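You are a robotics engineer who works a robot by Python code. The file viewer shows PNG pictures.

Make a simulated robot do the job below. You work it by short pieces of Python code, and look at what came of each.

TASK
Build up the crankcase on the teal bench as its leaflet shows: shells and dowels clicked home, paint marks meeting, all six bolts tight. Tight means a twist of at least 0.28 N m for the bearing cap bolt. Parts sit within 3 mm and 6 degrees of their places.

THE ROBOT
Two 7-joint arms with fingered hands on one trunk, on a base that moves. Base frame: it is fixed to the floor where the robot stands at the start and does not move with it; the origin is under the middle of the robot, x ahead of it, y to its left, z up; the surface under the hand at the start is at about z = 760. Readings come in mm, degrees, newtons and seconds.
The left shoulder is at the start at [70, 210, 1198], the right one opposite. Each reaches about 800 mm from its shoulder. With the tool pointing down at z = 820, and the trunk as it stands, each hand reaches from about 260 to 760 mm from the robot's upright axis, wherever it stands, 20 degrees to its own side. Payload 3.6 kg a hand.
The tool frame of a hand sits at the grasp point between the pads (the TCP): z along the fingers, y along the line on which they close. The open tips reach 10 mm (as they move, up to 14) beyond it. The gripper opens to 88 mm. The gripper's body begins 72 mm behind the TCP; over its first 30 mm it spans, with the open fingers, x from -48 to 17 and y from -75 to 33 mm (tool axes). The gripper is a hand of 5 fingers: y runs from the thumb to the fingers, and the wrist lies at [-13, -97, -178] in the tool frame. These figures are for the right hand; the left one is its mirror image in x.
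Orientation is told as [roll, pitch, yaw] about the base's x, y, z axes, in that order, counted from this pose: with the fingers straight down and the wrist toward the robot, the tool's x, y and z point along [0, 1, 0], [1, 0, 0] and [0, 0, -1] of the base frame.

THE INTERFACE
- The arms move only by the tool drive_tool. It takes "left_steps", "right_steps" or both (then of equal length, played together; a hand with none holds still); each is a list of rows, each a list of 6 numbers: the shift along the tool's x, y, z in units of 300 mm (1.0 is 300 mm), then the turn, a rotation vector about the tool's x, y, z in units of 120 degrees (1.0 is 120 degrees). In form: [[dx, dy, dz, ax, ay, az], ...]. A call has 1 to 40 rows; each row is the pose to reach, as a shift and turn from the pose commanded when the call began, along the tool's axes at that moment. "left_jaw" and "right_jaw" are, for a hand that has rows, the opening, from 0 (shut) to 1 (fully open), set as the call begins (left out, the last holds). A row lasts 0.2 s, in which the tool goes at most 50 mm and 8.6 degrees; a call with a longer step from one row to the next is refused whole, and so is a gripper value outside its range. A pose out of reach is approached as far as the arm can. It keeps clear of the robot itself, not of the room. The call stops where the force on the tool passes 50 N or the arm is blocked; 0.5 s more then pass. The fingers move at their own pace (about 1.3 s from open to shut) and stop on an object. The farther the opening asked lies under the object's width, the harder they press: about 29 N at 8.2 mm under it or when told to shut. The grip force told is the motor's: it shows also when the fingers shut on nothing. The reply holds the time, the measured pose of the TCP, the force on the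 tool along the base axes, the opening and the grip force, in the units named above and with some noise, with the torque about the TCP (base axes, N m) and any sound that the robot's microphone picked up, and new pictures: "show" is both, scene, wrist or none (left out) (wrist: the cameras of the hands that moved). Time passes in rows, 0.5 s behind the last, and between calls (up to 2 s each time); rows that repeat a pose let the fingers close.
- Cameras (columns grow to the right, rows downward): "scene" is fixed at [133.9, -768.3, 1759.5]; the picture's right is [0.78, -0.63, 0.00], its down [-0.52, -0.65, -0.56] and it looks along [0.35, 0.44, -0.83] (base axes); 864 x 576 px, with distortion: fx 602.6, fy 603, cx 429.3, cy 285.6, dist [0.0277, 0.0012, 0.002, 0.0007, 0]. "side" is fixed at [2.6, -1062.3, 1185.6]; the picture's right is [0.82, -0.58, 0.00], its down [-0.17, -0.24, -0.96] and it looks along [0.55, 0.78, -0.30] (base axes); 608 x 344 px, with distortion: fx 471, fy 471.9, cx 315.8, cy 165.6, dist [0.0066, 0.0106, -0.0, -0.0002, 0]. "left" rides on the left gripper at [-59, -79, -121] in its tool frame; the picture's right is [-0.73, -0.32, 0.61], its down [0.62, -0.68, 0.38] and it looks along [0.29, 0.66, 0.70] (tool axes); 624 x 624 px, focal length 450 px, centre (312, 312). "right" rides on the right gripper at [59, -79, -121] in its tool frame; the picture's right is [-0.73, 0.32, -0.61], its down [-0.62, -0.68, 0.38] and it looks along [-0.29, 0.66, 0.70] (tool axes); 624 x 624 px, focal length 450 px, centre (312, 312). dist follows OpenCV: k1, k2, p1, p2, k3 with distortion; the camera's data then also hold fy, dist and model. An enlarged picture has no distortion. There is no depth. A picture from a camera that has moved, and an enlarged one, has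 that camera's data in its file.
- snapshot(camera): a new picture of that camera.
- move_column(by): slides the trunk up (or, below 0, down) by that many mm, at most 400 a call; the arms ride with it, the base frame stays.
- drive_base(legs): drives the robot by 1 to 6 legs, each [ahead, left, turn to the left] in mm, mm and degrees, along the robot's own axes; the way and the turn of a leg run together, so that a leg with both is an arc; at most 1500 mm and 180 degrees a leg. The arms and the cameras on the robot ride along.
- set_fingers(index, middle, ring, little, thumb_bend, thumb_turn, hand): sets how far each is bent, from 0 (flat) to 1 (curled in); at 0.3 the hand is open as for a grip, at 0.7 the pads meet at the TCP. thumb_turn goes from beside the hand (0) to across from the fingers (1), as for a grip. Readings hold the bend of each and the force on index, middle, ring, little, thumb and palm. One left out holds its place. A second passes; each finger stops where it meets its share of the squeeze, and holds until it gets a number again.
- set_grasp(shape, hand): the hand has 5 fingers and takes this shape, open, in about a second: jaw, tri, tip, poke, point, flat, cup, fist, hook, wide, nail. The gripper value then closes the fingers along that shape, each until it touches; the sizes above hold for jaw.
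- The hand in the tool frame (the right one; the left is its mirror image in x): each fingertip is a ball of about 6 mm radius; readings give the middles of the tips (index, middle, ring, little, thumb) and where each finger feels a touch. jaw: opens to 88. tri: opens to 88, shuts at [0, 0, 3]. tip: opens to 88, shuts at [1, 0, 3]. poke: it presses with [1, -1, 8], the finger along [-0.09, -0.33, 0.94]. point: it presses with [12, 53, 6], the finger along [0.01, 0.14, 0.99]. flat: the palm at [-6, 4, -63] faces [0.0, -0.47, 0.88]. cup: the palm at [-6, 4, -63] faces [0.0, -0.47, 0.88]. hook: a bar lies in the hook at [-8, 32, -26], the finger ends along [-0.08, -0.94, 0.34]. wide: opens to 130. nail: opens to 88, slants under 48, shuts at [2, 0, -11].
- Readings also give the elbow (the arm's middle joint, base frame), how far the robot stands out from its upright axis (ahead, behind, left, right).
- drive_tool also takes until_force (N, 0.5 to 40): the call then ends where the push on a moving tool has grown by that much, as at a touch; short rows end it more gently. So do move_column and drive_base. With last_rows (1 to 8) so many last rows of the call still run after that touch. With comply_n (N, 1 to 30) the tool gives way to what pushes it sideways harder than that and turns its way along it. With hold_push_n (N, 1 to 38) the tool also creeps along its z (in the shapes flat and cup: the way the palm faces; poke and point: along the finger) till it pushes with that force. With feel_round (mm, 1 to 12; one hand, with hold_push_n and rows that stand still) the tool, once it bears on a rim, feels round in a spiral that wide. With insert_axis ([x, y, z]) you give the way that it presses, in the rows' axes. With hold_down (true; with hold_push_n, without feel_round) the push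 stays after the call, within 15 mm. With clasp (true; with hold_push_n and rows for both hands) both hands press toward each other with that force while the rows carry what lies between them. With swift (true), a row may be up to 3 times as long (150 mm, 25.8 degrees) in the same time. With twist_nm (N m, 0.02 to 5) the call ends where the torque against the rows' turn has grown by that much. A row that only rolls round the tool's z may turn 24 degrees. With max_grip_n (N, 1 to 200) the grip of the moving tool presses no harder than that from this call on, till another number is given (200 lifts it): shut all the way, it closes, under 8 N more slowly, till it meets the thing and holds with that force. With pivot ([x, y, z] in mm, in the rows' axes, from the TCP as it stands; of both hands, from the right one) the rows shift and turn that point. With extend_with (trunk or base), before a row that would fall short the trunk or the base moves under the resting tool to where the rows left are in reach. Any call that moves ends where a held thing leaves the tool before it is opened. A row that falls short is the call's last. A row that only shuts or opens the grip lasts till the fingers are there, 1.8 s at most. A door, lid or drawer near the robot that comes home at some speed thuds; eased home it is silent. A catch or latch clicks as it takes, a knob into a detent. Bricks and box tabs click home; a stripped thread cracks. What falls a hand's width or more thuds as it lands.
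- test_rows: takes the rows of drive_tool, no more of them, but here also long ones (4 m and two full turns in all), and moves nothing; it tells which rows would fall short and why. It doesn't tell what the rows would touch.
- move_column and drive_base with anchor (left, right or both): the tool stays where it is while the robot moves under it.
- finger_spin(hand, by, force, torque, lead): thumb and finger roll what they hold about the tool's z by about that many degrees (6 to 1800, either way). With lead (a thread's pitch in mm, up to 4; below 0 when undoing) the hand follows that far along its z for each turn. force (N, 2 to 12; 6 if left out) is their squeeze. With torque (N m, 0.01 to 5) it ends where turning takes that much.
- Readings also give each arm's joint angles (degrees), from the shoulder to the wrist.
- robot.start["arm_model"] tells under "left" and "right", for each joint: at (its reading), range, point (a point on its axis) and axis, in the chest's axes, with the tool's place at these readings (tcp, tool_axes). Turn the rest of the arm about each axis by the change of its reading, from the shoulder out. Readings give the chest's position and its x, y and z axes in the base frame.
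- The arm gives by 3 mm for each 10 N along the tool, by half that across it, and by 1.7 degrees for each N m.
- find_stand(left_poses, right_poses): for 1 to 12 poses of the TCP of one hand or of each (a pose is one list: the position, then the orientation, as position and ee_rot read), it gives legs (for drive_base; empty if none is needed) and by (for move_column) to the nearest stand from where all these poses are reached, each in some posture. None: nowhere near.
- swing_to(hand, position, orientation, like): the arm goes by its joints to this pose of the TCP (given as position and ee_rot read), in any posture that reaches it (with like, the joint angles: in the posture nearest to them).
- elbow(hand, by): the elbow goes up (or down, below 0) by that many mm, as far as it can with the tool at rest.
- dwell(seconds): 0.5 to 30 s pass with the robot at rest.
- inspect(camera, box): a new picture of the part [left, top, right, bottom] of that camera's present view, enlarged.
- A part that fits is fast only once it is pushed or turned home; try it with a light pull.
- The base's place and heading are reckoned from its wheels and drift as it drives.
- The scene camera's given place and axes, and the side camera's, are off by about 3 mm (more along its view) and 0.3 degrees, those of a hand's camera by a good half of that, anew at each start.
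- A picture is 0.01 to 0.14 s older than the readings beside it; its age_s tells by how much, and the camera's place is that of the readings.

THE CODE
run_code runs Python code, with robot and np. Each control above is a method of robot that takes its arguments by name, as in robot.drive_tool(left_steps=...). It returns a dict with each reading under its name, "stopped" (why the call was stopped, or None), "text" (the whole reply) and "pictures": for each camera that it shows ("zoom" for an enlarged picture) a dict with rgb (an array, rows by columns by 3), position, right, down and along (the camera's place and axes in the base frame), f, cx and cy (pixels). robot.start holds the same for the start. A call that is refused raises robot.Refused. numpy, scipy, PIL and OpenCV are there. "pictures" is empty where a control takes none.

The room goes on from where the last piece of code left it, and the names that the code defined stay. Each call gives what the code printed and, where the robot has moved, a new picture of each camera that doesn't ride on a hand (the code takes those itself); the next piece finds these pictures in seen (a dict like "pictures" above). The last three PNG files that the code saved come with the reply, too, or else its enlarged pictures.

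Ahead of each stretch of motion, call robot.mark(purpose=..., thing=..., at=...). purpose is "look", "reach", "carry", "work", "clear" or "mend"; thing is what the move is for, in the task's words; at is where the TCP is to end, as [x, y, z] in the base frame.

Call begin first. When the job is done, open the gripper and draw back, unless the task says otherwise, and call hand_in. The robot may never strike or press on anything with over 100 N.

Request:
begin()

```text
The code runs in /workdir/runs/start0.
clock: 0.0
left_position: [501.9, -18.0, 1148.0]
left_ee_rot: [0.1, 0.1, 0.1]
left_force: [0.4, 0.8, 0.0]
left_torque: [-0.01, 0.04, 0.0]
left_gripper_width: 87.6
left_finger_force: 0.0
left_shape: jaw
left_bend: [0.3, 0.3, 0.3, 0.3, 0.3, 0.97]
left_finger forces: [0.0, 0.1, 0.1, 0.0, 0.0, 0.0]
left_fingertips: [[-5.5, 48.6, 2.0], [9.1, 50.4, 3.2], [23.1, 50.1, 0.2], [36.3, 47.2, -16.0], [0.2, -50.0, 1.9]]
left_joint angles: [119.0, 18.4, -98.8, 103.3, 79.8, -80.8, 86.4]
left_elbow: [334.8, 279.6, 1339.6]
right_position: [352.8, -437.9, 1114.9]
right_ee_rot: [0.0, 0.1, 0.0]
right_force: [-0.1, -0.3, -1.3]
right_torque: [0.04, 0.0, 0.02]
right_gripper_width: 87.8
right_finger_force: 0.1
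right_shape: jaw
right_bend: [0.3, 0.3, 0.3, 0.3, 0.3, 0.97]
right_finger forces: [0.1, 0.0, 0.0, 0.0, 0.0, 0.0]
right_fingertips: [[4.7, 48.9, 2.4], [-9.2, 50.1, 2.7], [-23.0, 49.9, -0.1], [-36.1, 48.1, -15.9], [-0.5, -50.1, 1.0]]
right_joint angles: [-62.4, 69.6, 89.9, 127.8, 87.2, -80.9, 17.5]
right_elbow: [0.7, -507.2, 1161.5]
trunk travel left (down, up): [-734.0, 206.0]
robot x, y, heading: [0.3, 3.6, 0.0]
stands out: [566.0, 267.0, 335.0, 568.0]
chest position: [3.4, -1.0, 1198.1]
chest axes: [[1.0, 0.0, -0.0019], [0.0, 1.0, 0.0015], [0.0019, -0.0015, 1.0]]
at 0 s; pictures: scene, side
```

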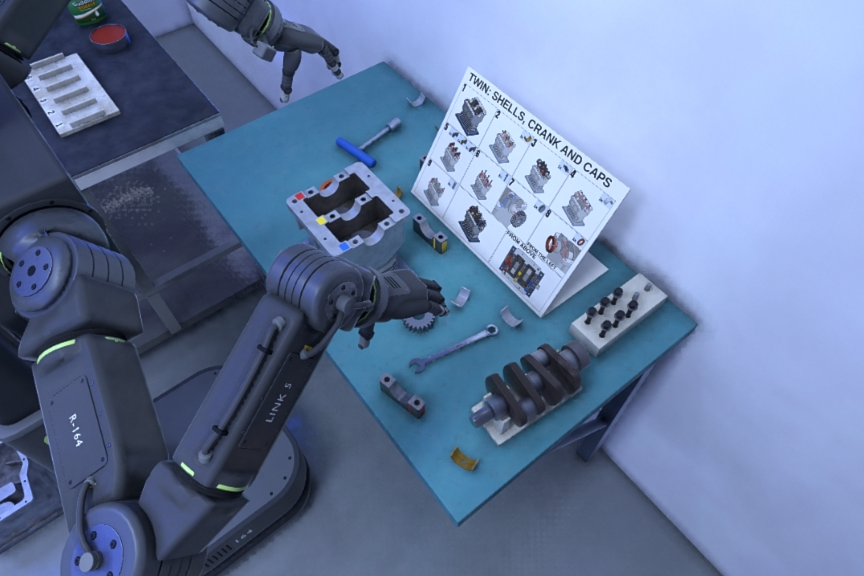

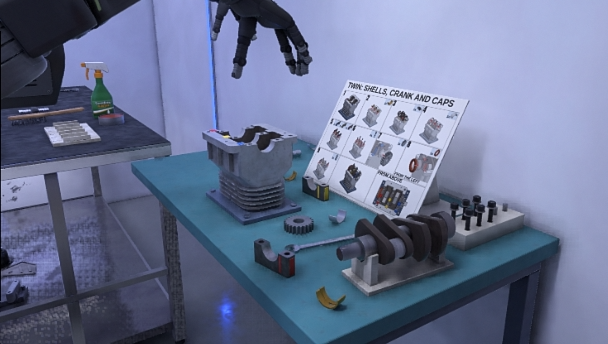

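```python
from PIL import Image
import cv2, json
def save(p,name):
    Image.fromarray(p['rgb']).save(name)
r=robot.inspect(camera='scene',box=[405,55,640,325])
print(r['text'])
print({k:(v if k!='rgb' else v.shape) for k,v in r['pictures']['zoom'].items()})
save(r['pictures']['zoom'],'a.png')
r=robot.inspect(camera='side',box=[295,70,475,230])
save(r['pictures']['zoom'],'b.png')
print(robot.start.keys())
print(robot.start['arm_model'])
```

```text
2.14 times; it has an f, cx and cy of its own
{'position': array([ 133.9, -768.3, 1759.5]), 'right': array([ 0.7802, -0.6255,  0.    ]), 'down': array([-0.5181, -0.6463, -0.5602]), 'along': array([ 0.3504,  0.4371, -0.8283]), 'f': 1288.6, 'cx': 233.5, 'cy': 491.7, 'age_s': 0.039, 'rgb': (576, 864, 3)}
dict_keys(['stopped', 'text', 'clock', 'left_position', 'left_ee_rot', 'left_force', 'left_torque', 'left_gripper_width', 'left_finger_force', 'left_shape', 'left_bend', 'left_finger forces', 'left_fingertips', 'left_joint angles', 'left_elbow', 'right_position', 'right_ee_rot', 'right_force', 'right_torque', 'right_gripper_width', 'right_finger_force', 'right_shape', 'right_bend', 'right_finger forces', 'right_fingertips', 'right_joint angles', 'right_elbow', 'trunk travel left (down, up)', 'robot x, y, heading', 'stands out', 'chest position', 'chest axes', 'pictures', 'arm_model'])
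{'left': {'at': [118.98, 18.39, -98.78, 103.35, 79.82, -80.84, 86.38], 'range': [[-66.0, 170.0], [-23.0, 147.0], [-147.0, 147.0], [2.0, 144.0], [-164.0, 164.0], [-81.0, 81.0], [-172.0, 172.0]], 'point': [[67.7, 144.2, 0.1], [67.7, 212.1, 0.0], [144.0, 241.2, 42.4], [332.2, 281.8, 141.9], [371.6, 192.6, 146.9], [400.5, -2.5, 129.7], [433.7, -2.6, 85.8]], 'axis': [[0.0, -1.0, 0.0015], [-0.4861, 0.0013, 0.8739], [-0.8293, -0.3162, -0.4608], [0.4384, 0.1434, -0.8873], [-0.1459, 0.9855, 0.0872], [-0.7954, -0.0644, -0.6026], [-0.6039, 0.0016, 0.797]], 'slides': [False, False, False, False, False, False, False], 'tcp': [497.9, -15.5, -47.9], 'tool_axes': [[-0.0001, 1.0, -0.002], [1.0, 0.0001, 0.0027], [0.0027, -0.002, -1.0]]}, 'right': {'at': [-62.4, 69.57, 89.93, 127.76, 87.15, -80.92, 17.52], 'range': [[-66.0, 170.0], [-23.0, 147.0], [-147.0, 147.0], [2.0, 144.0], [-164.0, 164.0], [-81.0, 81.0], [-172.0, 172.0]], 'point': [[67.7, -140.5, 0.5], [67.7, -208.5, 0.6], [39.3, -294.7, -14.2], [-2.9, -506.2, -36.1], [83.6, -506.1, 9.2], [251.0, -447.0, 96.9], [284.2, -447.0, 53.0]], 'axis': [[0.0, -1.0, 0.0015], [-0.465, 0.0013, 0.8853], [-0.3091, -0.9373, -0.1609], [-0.4641, 0.0009, 0.8858], [0.8455, 0.2985, 0.4426], [0.2407, -0.9532, 0.1832], [0.6041, -0.0006, -0.7969]], 'slides': [False, False, False, False, False, False, False], 'tcp': [348.4, -434.6, -80.7], 'tool_axes': [[-0.0008, 1.0, -0.0014], [1.0, 0.0008, 0.0028], [0.0028, -0.0013, -1.0]]}}
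at 0 s; pictures: a.png, b.png
```

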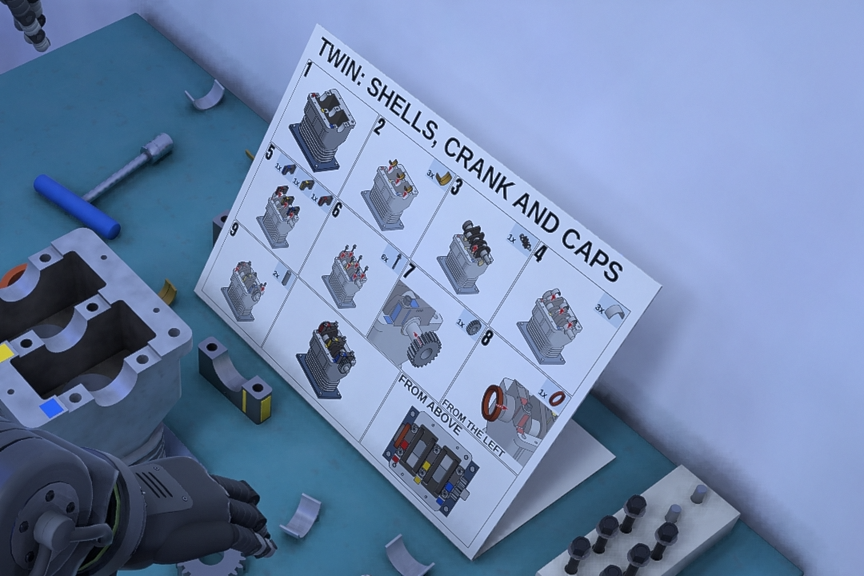

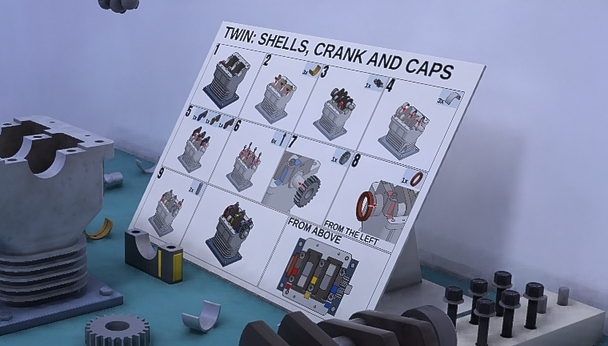

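```python
def zoom(cam,box,name=None):
    r=robot.inspect(camera=cam,box=[int(b) for b in box])
    p=r['pictures']['zoom']
    if name: save(p,name)
    return p
z1=zoom('scene',[430,80,574,176],'a.png')
z2=zoom('scene',[410,130,554,226],'b.png')
z3=zoom('scene',[490,140,634,236],'c.png')
```

```text
at 0 s; pictures: a.png, b.png, c.png
```

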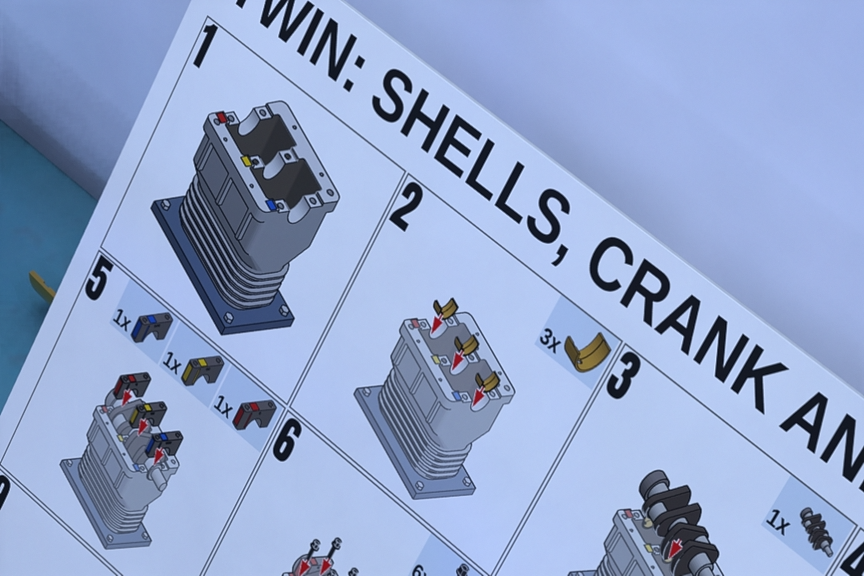

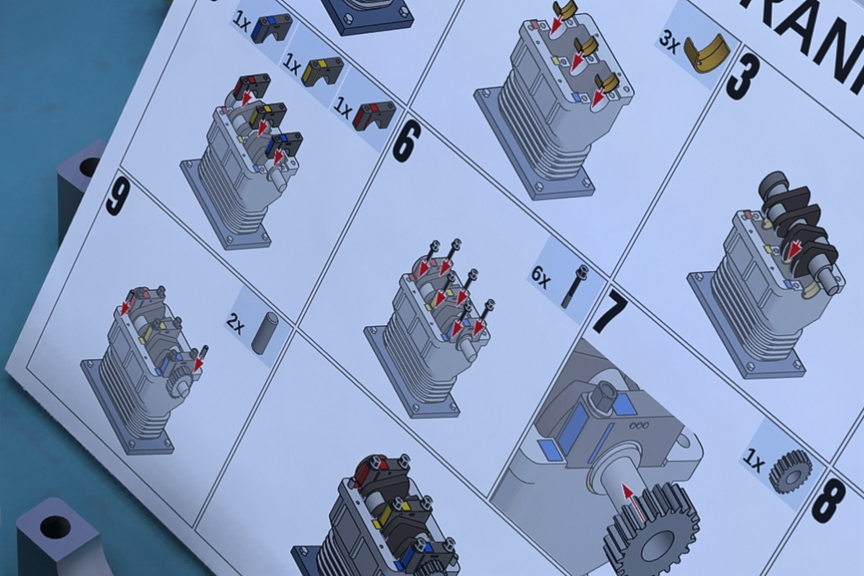

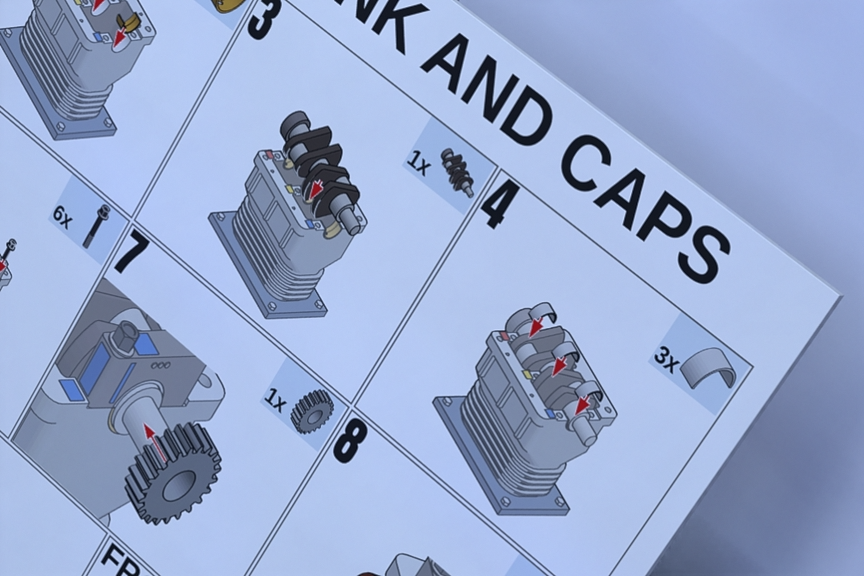

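```python
z1=zoom('scene',[470,210,614,306],'a.png')
z2=zoom('scene',[420,180,564,276],'b.png')
z3=zoom('side',[345,145,446,215],'c.png')
```

```text
at 0 s; pictures: a.png, b.png, c.png
```

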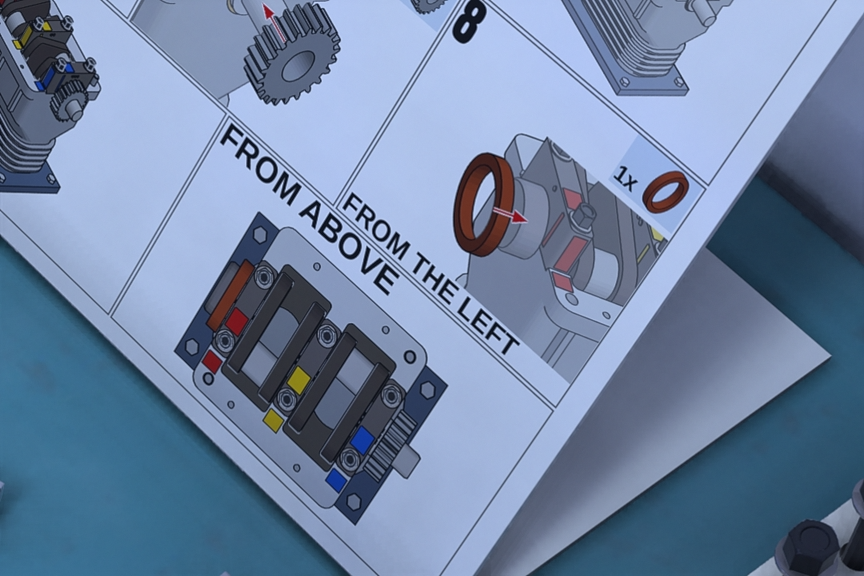

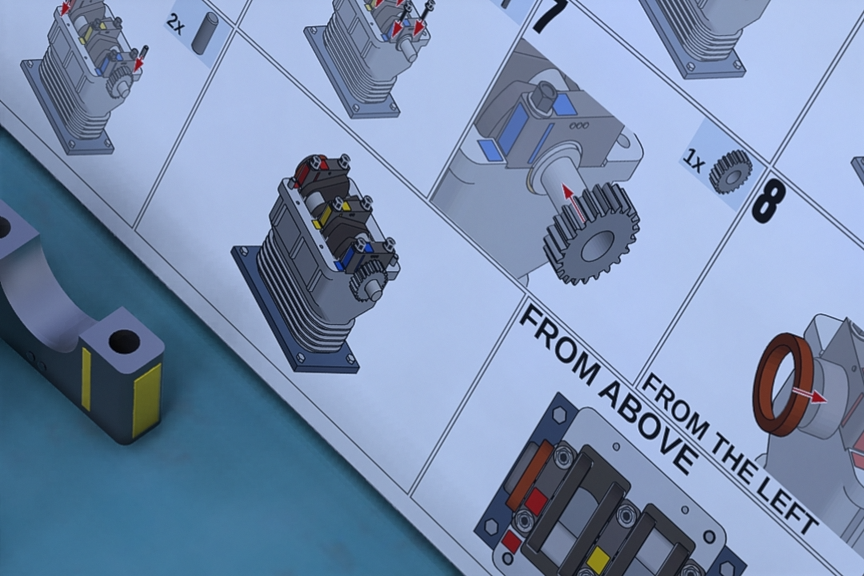

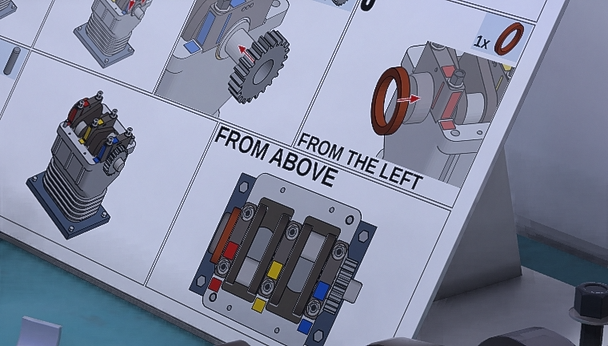

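```python
z1=zoom('scene',[275,145,435,270],'a.png')
z2=zoom('scene',[320,70,464,190],'b.png')
z3=zoom('scene',[370,270,550,430],'c.png')
```

```text
at 0 s; pictures: a.png, b.png, c.png
```

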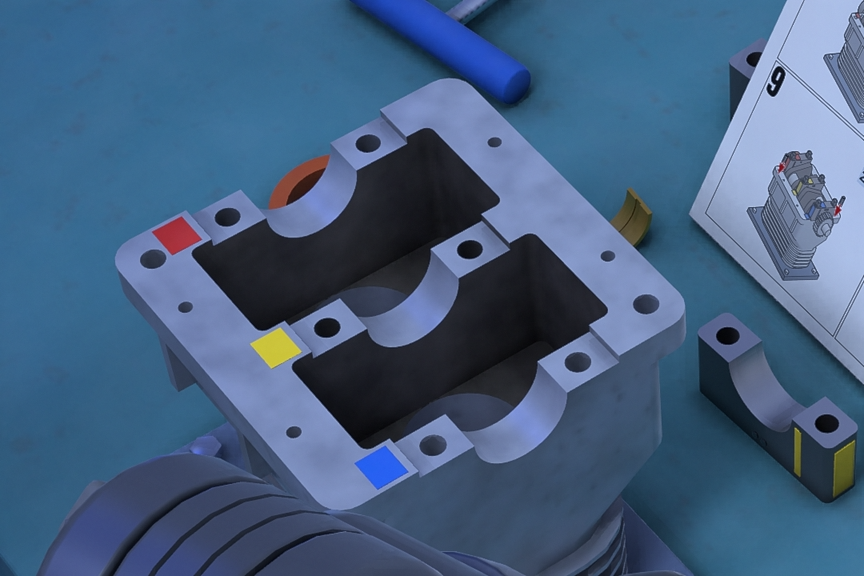

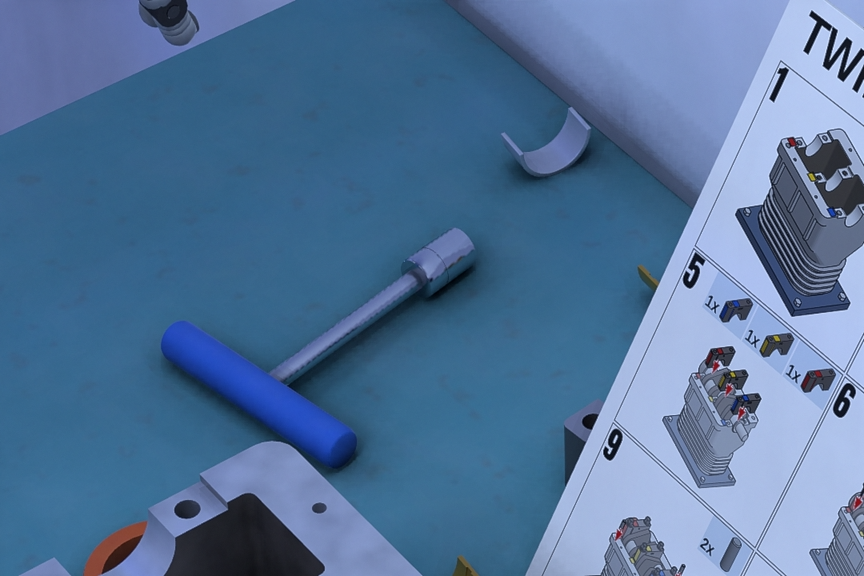

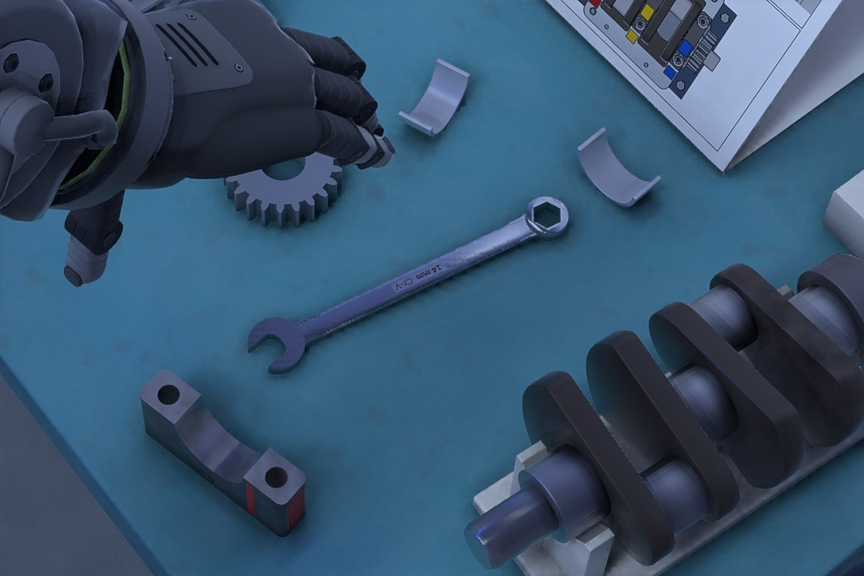

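```python
z1=zoom('scene',[440,330,620,480],'a.png')
z2=zoom('scene',[550,260,694,370],'b.png')
z3=zoom('side',[190,110,345,240],'c.png')
```

```text
at 0 s; pictures: a.png, b.png, c.png
```

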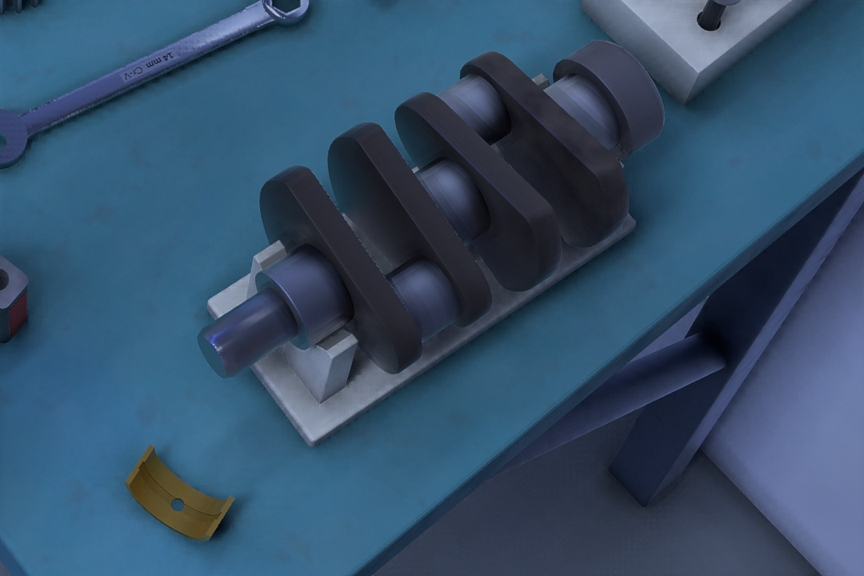

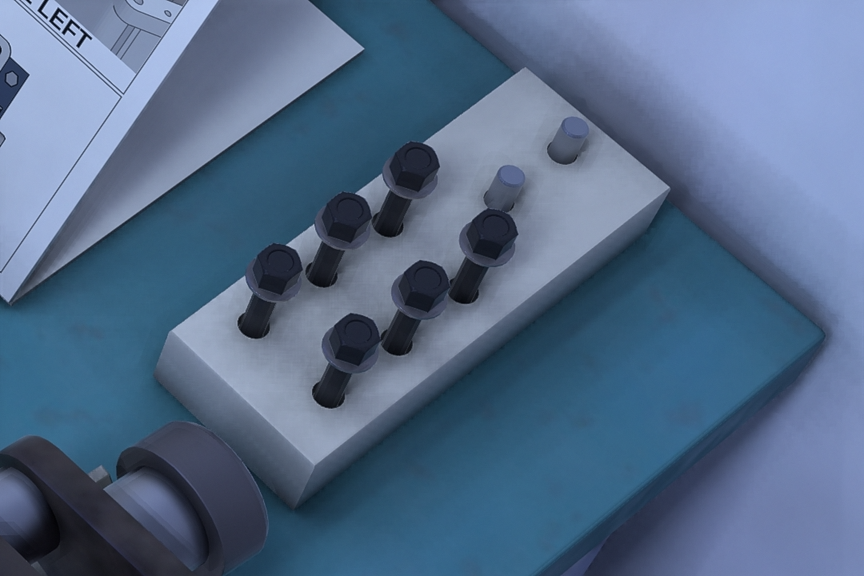

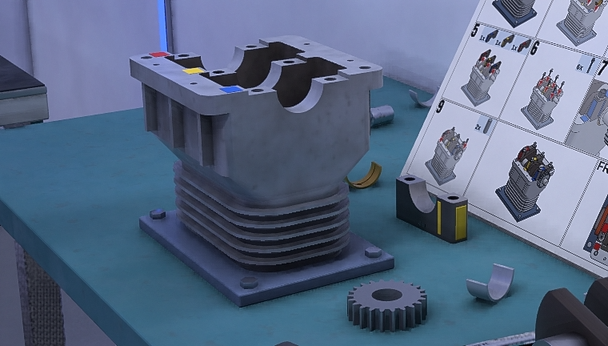

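```python
L0=robot.snapshot(camera='left')['pictures']['left']; save(L0,'a.png')
R0=robot.snapshot(camera='right')['pictures']['right']; save(R0,'b.png')
z3=zoom('side',[240,190,540,320],'c.png')
for p in (L0,R0): print({k:(v if k!='rgb' else v.shape) for k,v in p.items()})
for k in robot.start['pictures']: print({k:(v if k!='rgb' else v.shape) for k,v in robot.start['pictures'][k].items()})
```

```text
{'position': array([ 423.5,  -77.2, 1268.7]), 'right': array([-0.3238, -0.7248, -0.6082]), 'down': array([-0.6814,  0.6246, -0.3815]), 'along': array([ 0.6564,  0.291 , -0.6961]), 'f': 449.5, 'cx': 312.0, 'cy': 312.0, 'age_s': 0.044, 'rgb': (624, 624, 3)}
{'position': array([ 272.6, -380.3, 1236. ]), 'right': array([ 0.3252, -0.7266,  0.6053]), 'down': array([-0.6809, -0.6241, -0.3833]), 'along': array([ 0.6562, -0.2875, -0.6977]), 'f': 449.5, 'cx': 312.0, 'cy': 312.0, 'age_s': 0.049, 'rgb': (624, 624, 3)}
{'position': array([ 133.9, -768.3, 1759.5]), 'right': array([ 0.7802, -0.6255,  0.    ]), 'down': array([-0.5181, -0.6463, -0.5602]), 'along': array([ 0.3504,  0.4371, -0.8283]), 'f': 602.6, 'cx': 429.3, 'cy': 285.6, 'fy': 603.0, 'dist': array([0.0277, 0.0012, 0.002 , 0.0007, 0.    ]), 'model': 'radial', 'age_s': 0.039, 'rgb': (576, 864, 3)}
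{'position': array([ 272.6, -380.3, 1236. ]), 'right': array([ 0.3252, -0.7266,  0.6053]), 'down': array([-0.6809, -0.6241, -0.3833]), 'along': array([ 0.6562, -0.2875, -0.6977]), 'f': 449.5, 'cx': 312.0, 'cy': 312.0, 'age_s': 0.049, 'rgb': (624, 624, 3)}
{'position': array([ 423.5,  -77.2, 1268.7]), 'right': array([-0.3238, -0.7248, -0.6082]), 'down': array([-0.6814,  0.6246, -0.3815]), 'along': array([ 0.6564,  0.291 , -0.6961]), 'f': 449.5, 'cx': 312.0, 'cy': 312.0, 'age_s': 0.044, 'rgb': (624, 624, 3)}
{'position': array([    2.6, -1062.3,  1185.6]), 'right': array([ 0.818 , -0.5752,  0.    ]), 'down': array([-0.1701, -0.2419, -0.9553]), 'along': array([ 0.5495,  0.7814, -0.2957]), 'f': 471.0, 'cx': 315.8, 'cy': 165.6, 'fy': 471.9, 'dist': array([ 0.0066,  0.0106, -0.    , -0.0002,  0.    ]), 'model': 'radial', 'age_s': 0.019, 'rgb': (344, 608, 3)}
at 0 s; pictures: a.png, b.png, c.png
```

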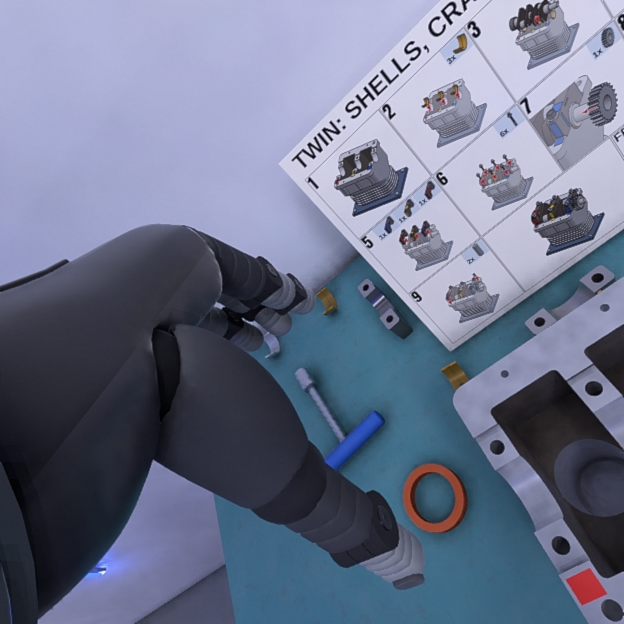

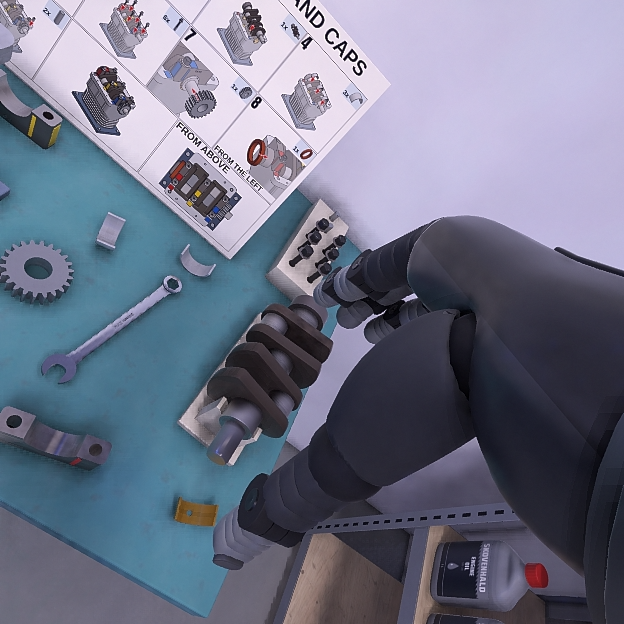

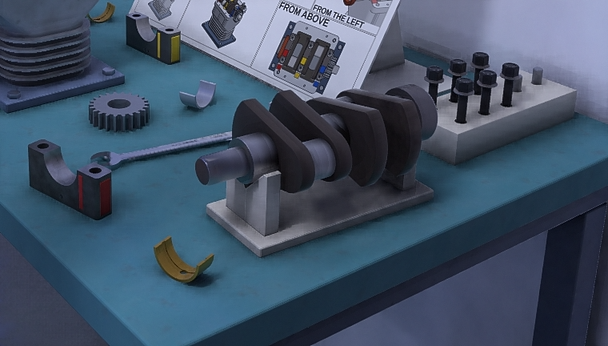

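```python
import numpy as np
from scipy.spatial.transform import Rotation as Rot
from scipy.optimize import least_squares
from PIL import ImageDraw
np.set_printoptions(precision=2,suppress=True,linewidth=160)
def camR(p):
    M=np.array([p['right'],p['down'],p['along']],float)
    U,S,Vt=np.linalg.svd(M); return U@Vt
def ray(p,u,v):
    fy=p.get('fy',p['f'])
    if 'dist' in p and p['dist'] is not None:
        K=np.array([[p['f'],0,p['cx']],[0,fy,p['cy']],[0,0,1]])
        x,y=cv2.undistortPoints(np.array([[[u,v]]],float),K,np.array(p['dist'],float))[0,0]
    else:
        x,y=(u-p['cx'])/p['f'],(v-p['cy'])/fy
    d=camR(p).T@np.array([x,y,1.]); return np.array(p['position'],float),d/np.linalg.norm(d)
def proj(p,X):
    X=np.atleast_2d(np.array(X,float))
    c=(X-np.array(p['position']))@camR(p).T
    x=c[:,0]/c[:,2]; y=c[:,1]/c[:,2]
    if 'dist' in p and p['dist'] is not None:
        k1,k2,p1,p2,k3=p['dist']; r2=x*x+y*y; q=1+k1*r2+k2*r2**2+k3*r2**3
        x,y=x*q+2*p1*x*y+p2*(r2+2*x*x), y*q+p1*(r2+2*y*y)+2*p2*x*y
    return np.stack([p['f']*x+p['cx'],p.get('fy',p['f'])*y+p['cy']],1)
def onz(p,u,v,z):
    o,d=ray(p,u,v); return o+d*(z-o[2])/d[2]
def tri(*obs):
    A=np.zeros((3,3));b=np.zeros(3);rs=[]
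    for p,u,v in obs:
        o,d=ray(p,u,v);M=np.eye(3)-np.outer(d,d);A+=M;b+=M@o;rs.append((o,M))
    X=np.linalg.solve(A,b)
    return X,[round(float(np.linalg.norm(M@(X-o))),2) for o,M in rs]
def ortho(p,x0,x1,y0,y1,z,s=4):
    # top view: picture up = +x, picture left = +y
    xs=np.arange(x1,x0,-1/s); ys=np.arange(y1,y0,-1/s)
    Y,X=np.meshgrid(ys,xs)
    uv=proj(p,np.stack([X.ravel(),Y.ravel(),np.full(X.size,z)],1)).astype(np.float32)
    return cv2.remap(p['rgb'],uv[:,0].reshape(X.shape),uv[:,1].reshape(X.shape),cv2.INTER_CUBIC)
def gridimg(img,x0,x1,y0,y1,s,step=10):
    im=Image.fromarray(img).convert('RGB'); d=ImageDraw.Draw(im,'RGBA')
    for x in np.arange(np.ceil(x0/step)*step,x1,step):
        v=(x1-x)*s; d.line([(0,v),(im.width,v)],fill=(255,255,0,60)); d.text((2,v),str(int(x)),fill=(255,255,0,255))
    for y in np.arange(np.ceil(y0/step)*step,y1,step):
        u=(y1-y)*s; d.line([(u,0),(u,im.height)],fill=(255,255,0,60)); d.text((u,2),str(int(y)),fill=(255,255,0,255))
    return im
S0=robot.start['pictures']['scene']; D0=robot.start['pictures']['side']
zS=zoom('scene',[280,155,424,251],'a.png')
zD=zoom('side',[197,112,299,170],'b.png')
zL=zoom('left',[424,290,624,624],'c.png')
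for p in (zS,zD,zL): print({k:(v if k!='rgb' else v.shape) for k,v in p.items()})
```

```text
{'position': array([ 133.9, -768.3, 1759.5]), 'right': array([ 0.78, -0.63,  0.  ]), 'down': array([-0.52, -0.65, -0.56]), 'along': array([ 0.35,  0.44, -0.83]), 'f': 3619.1, 'cx': 895.5, 'cy': 783.7, 'age_s': 0.039, 'rgb': (576, 864, 3)}
{'position': array([    2.6, -1062.3,  1185.6]), 'right': array([ 0.82, -0.58,  0.  ]), 'down': array([-0.17, -0.24, -0.96]), 'along': array([ 0.55,  0.78, -0.3 ]), 'f': 2809.3, 'cx': 707.8, 'cy': 319.2, 'age_s': 0.019, 'rgb': (346, 608, 3)}
{'position': array([ 423.5,  -77.2, 1268.7]), 'right': array([-0.32, -0.72, -0.61]), 'down': array([-0.68,  0.62, -0.38]), 'along': array([ 0.66,  0.29, -0.7 ]), 'f': 839.7, 'cx': 41.1, 'cy': 41.1, 'age_s': 0.044, 'rgb': (624, 624, 3)}
at 0 s; pictures: a.png, b.png, c.png
```

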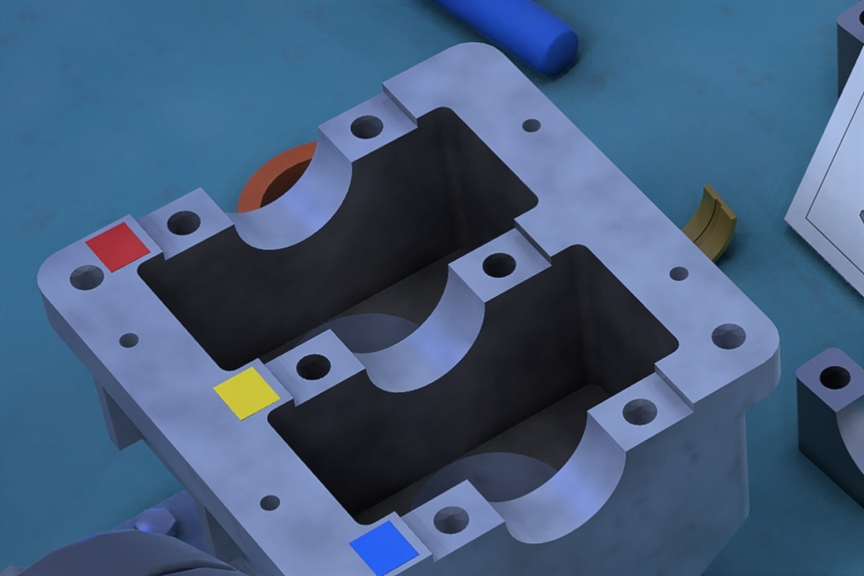

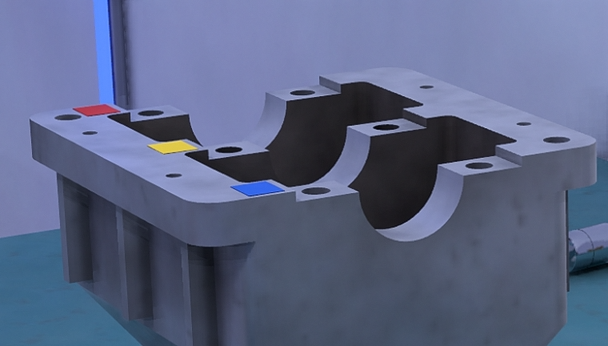

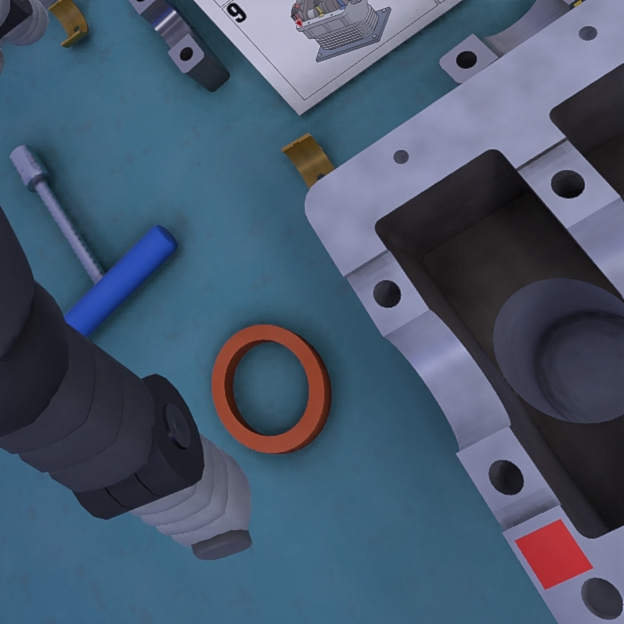

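```python
obsC={
'Rn':[(zS,183.5,222.5),(zD,150,113),(zL,506.5,477)],
'Rf':[(zS,366.5,127),(zD,302,93),(zL,387,293.5)],
'Yn':[(zS,313.5,367),(zD,229,150)],
'Yf':[(zS,499,265),(zD,385,127.5),(zL,568,184)],
'Bn':[(zS,451,520),(zD,316,191)],
'Bf':[(zS,639.5,412),(zD,479.5,165.5)],
'Dn':[(zS,87,277.5),(zD,67.5,117),(zL,602,598)],
'Df':[(zS,728.5,336.5),(zD,556,140)],
's1':[(zS,128.5,340.5),(zD,90,132.5)],
's2':[(zS,270,502.5),(zD,174,175.5)],
's3':[(zS,531.5,125.5),(zD,427,86.5),(zL,401.5,157)],
's4':[(zS,679,273.5),(zD,523.5,123.5),(zL,588,33)],
'red':[(zS,117,247),(zD,96,110),(zL,553.5,554)],
}
PC={}
for k,o in obsC.items():
    X,e=tri(*o); PC[k]=X; print(k,X,e, tri(*o[:2])[0])
```

```text
Rn [454.45 -20.1  925.14] [8.25, 5.0, 4.16] [447.6  -33.29 932.01]
Rf [522.4 -21.6 925.3] [8.58, 4.79, 4.6] [514.52 -34.82 931.78]
Yn [ 446.59 -106.9   931.63] [4.69, 4.69] [ 446.59 -106.9   931.63]
Yf [520.98 -96.55 925.09] [8.08, 4.57, 4.32] [ 513.36 -108.11  931.48]
Bn [ 445.39 -180.35  931.35] [4.54, 4.54] [ 445.39 -180.35  931.35]
Bf [ 512.34 -182.01  931.38] [4.62, 4.62] [ 512.34 -182.01  931.38]
Dn [417.41 -24.27 928.97] [8.13, 5.21, 3.97] [411.07 -37.69 936.13]
Df [ 548.78 -177.73  935.18] [4.48, 4.48] [ 548.78 -177.73  935.18]
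s1 [407.64 -67.11 936.09] [4.83, 4.83] [407.64 -67.11 936.09]
s2 [ 406.67 -145.05  935.46] [4.58, 4.58] [ 406.67 -145.05  935.46]
s3 [561.65 -57.66 929.58] [8.56, 5.0, 4.5] [553.37 -70.45 935.96]
s4 [ 560.32 -137.47  929.32] [8.13, 4.59, 4.38] [ 552.21 -148.5   935.53]
red [431.39 -19.57 929.2 ] [8.26, 5.22, 4.03] [424.88 -32.9  936.19]
at 0 s; pictures: none, as the robot has not moved
```

```python
x0,x1,y0,y1=250,950,-850,350
s=1.0
im=gridimg(ortho(S0,x0,x1,y0,y1,760,s),x0,x1,y0,y1,s,50); im.save('a.png')
im=gridimg(ortho(R0,x0,x1,y0,y1,760,s),x0,x1,y0,y1,s,50); im.save('b.png')
im=gridimg(ortho(L0,x0,x1,y0,y1,760,s),x0,x1,y0,y1,s,50); im.save('c.png')
```

```text
at 0 s; pictures: a.png, b.png, c.png
```

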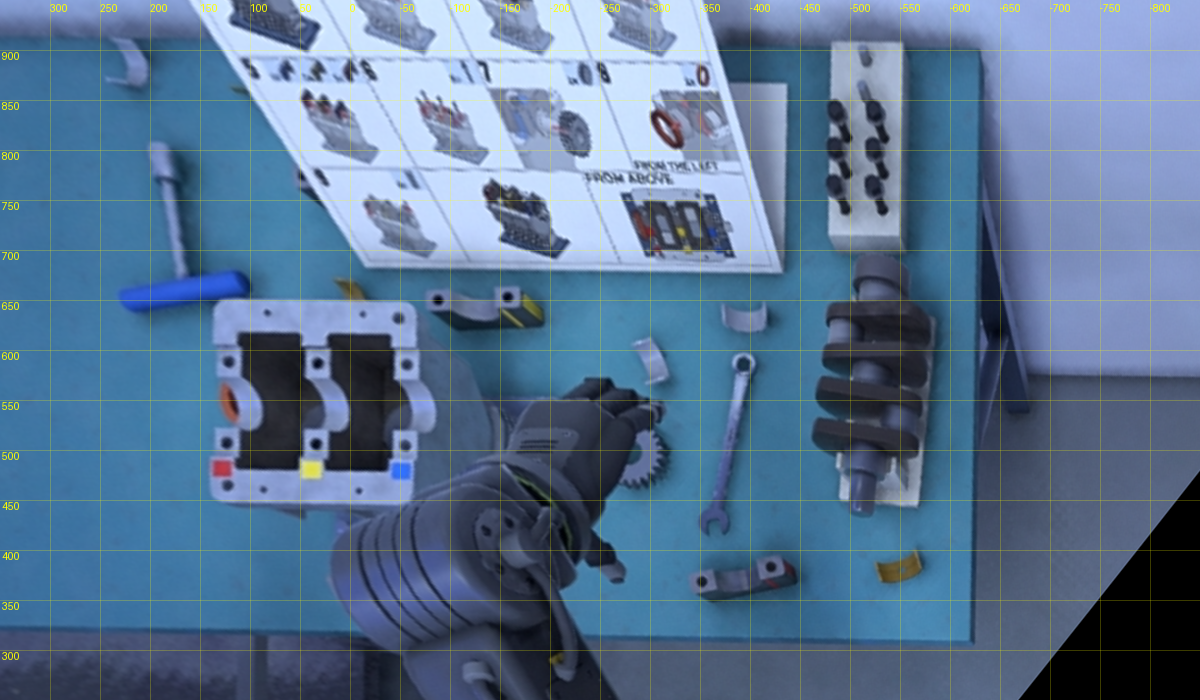

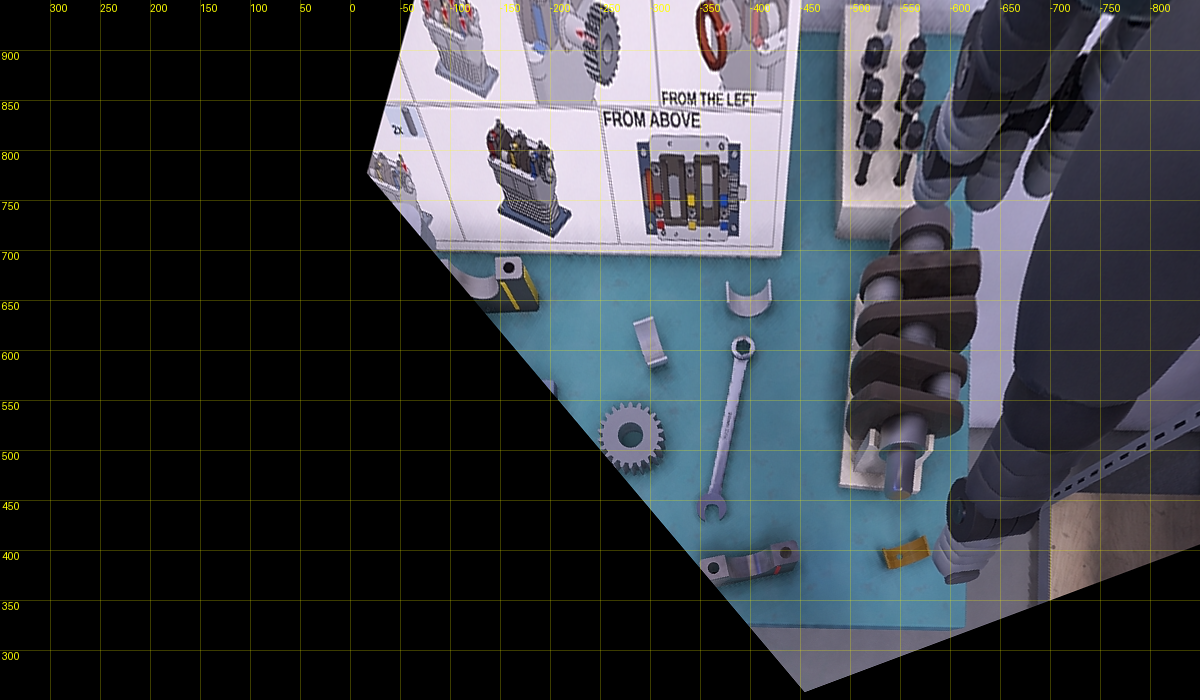

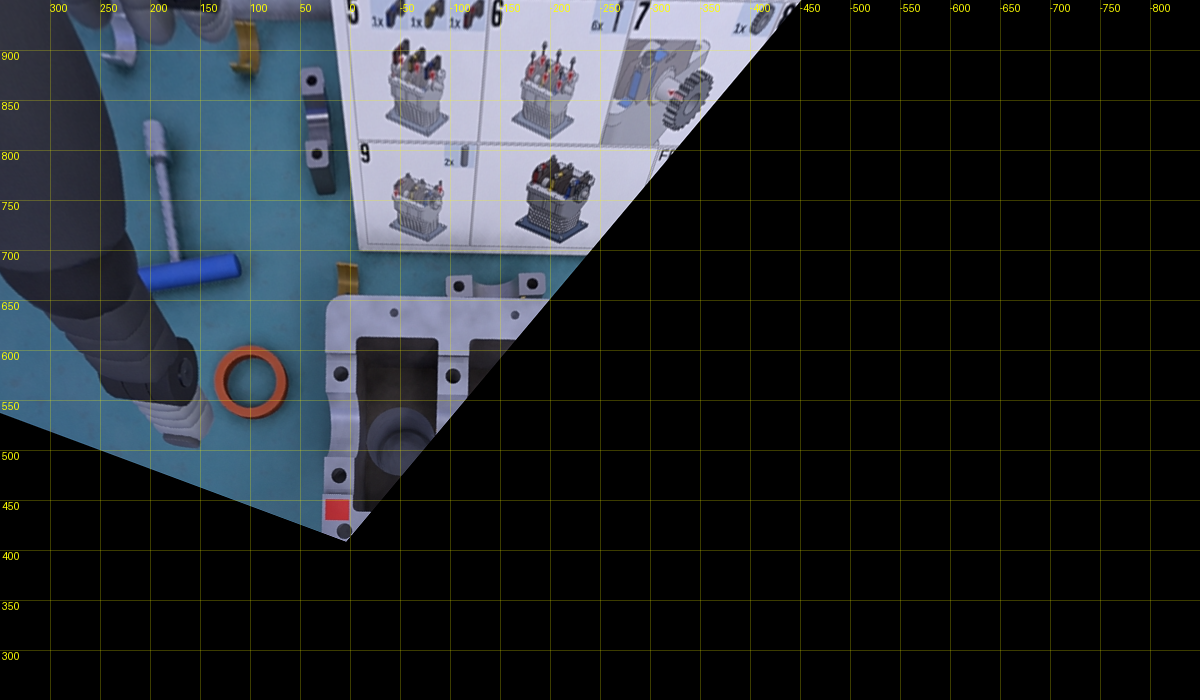

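```python
z1=zoom('right',[270,50,374,154],'a.png')
z2=zoom('left',[375,170,479,274],'b.png')
z3=zoom('left',[400,30,504,150],'c.png')
```

```text
at 0 s; pictures: a.png, b.png, c.png
```

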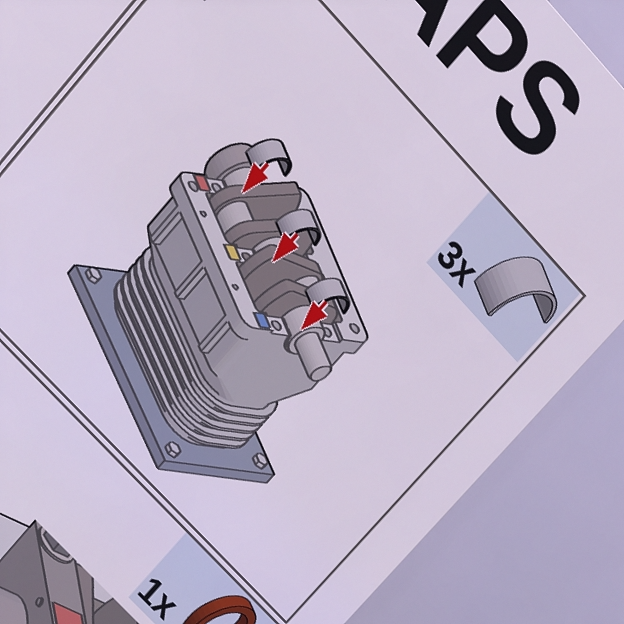

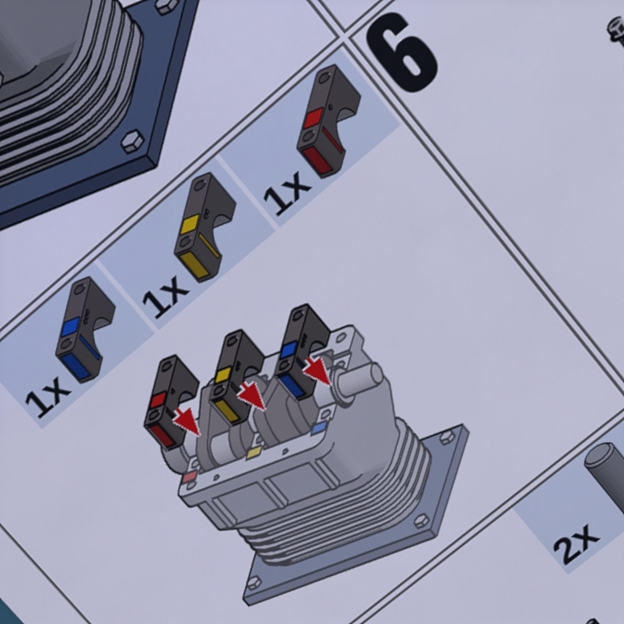

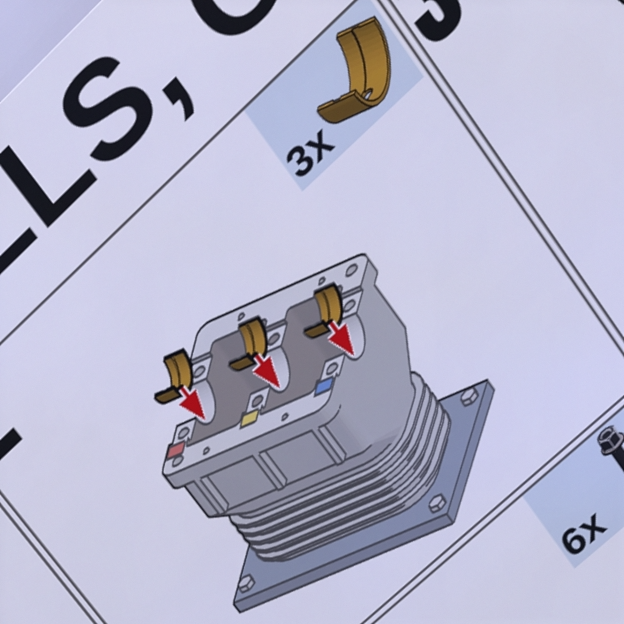

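```python
import time
t=time.time()
def tiles(cam,box,w,h,ov=0.8):
    out=[]
    xs=np.arange(box[0],box[2]-w*0.2,w*ov); ys=np.arange(box[1],box[3]-h*0.2,h*ov)
    W,H={'scene':(864,576),'side':(608,344),'left':(624,624),'right':(624,624)}[cam]
    for y in ys:
        for x in xs:
            x_=int(min(x,W-w)); y_=int(min(y,H-h))
            out.append(zoom(cam,[x_,y_,x_+w,y_+h]))
    return out
T0={}
T0['scene']=tiles('scene',[260,20,700,500],216,144)
T0['side']=tiles('side',[190,0,560,320],152,86)
T0['left']=tiles('left',[240,0,624,624],208,208)
T0['right']=tiles('right',[0,0,400,600],208,208)
print({k:len(v) for k,v in T0.items()},time.time()-t)
def sample(ts,P):
    # P: HxWx3 points -> image from best tile
    H,W,_=P.shape; out=np.zeros((H,W,3),np.uint8); best=np.full((H,W),-1.)
    for p in ts:
        uv=proj(p,P.reshape(-1,3)).reshape(H,W,2).astype(np.float32)
        h,w=p['rgb'].shape[:2]
        m=np.minimum(np.minimum(uv[...,0],w-1-uv[...,0]),np.minimum(uv[...,1],h-1-uv[...,1]))
        sel=(m>best)&(m>0)
        if sel.any():
            im=cv2.remap(p['rgb'],uv[...,0],uv[...,1],cv2.INTER_CUBIC); out[sel]=im[sel]; best[sel]=m[sel]
    return out
# leaflet corners
TL=tri((S0,469,67),(D0,348,80),(L0,278,162)); TR=tri((S0,630,188),(D0,469,99),(R0,391,82))
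BL=tri((S0,412,191),(L0,452,351)); BR=tri((S0,541,317),(R0,230,259))
print(TL,TR,BL,BR)
```

```text
{'scene': 12, 'side': 15, 'left': 12, 'right': 12} 42.534212827682495
(array([ 841.86,  -17.42, 1021.48]), [9.46, 5.43, 6.78]) (array([ 832.53, -434.36, 1024.45]), [6.07, 5.3, 4.5]) (array([695.96, -10.47, 753.53]), [5.22, 5.22]) (array([ 678.85, -432.52,  770.95]), [5.72, 5.72])
at 0 s; pictures: 073_zoom.png, 074_zoom.png, 075_zoom.png
```

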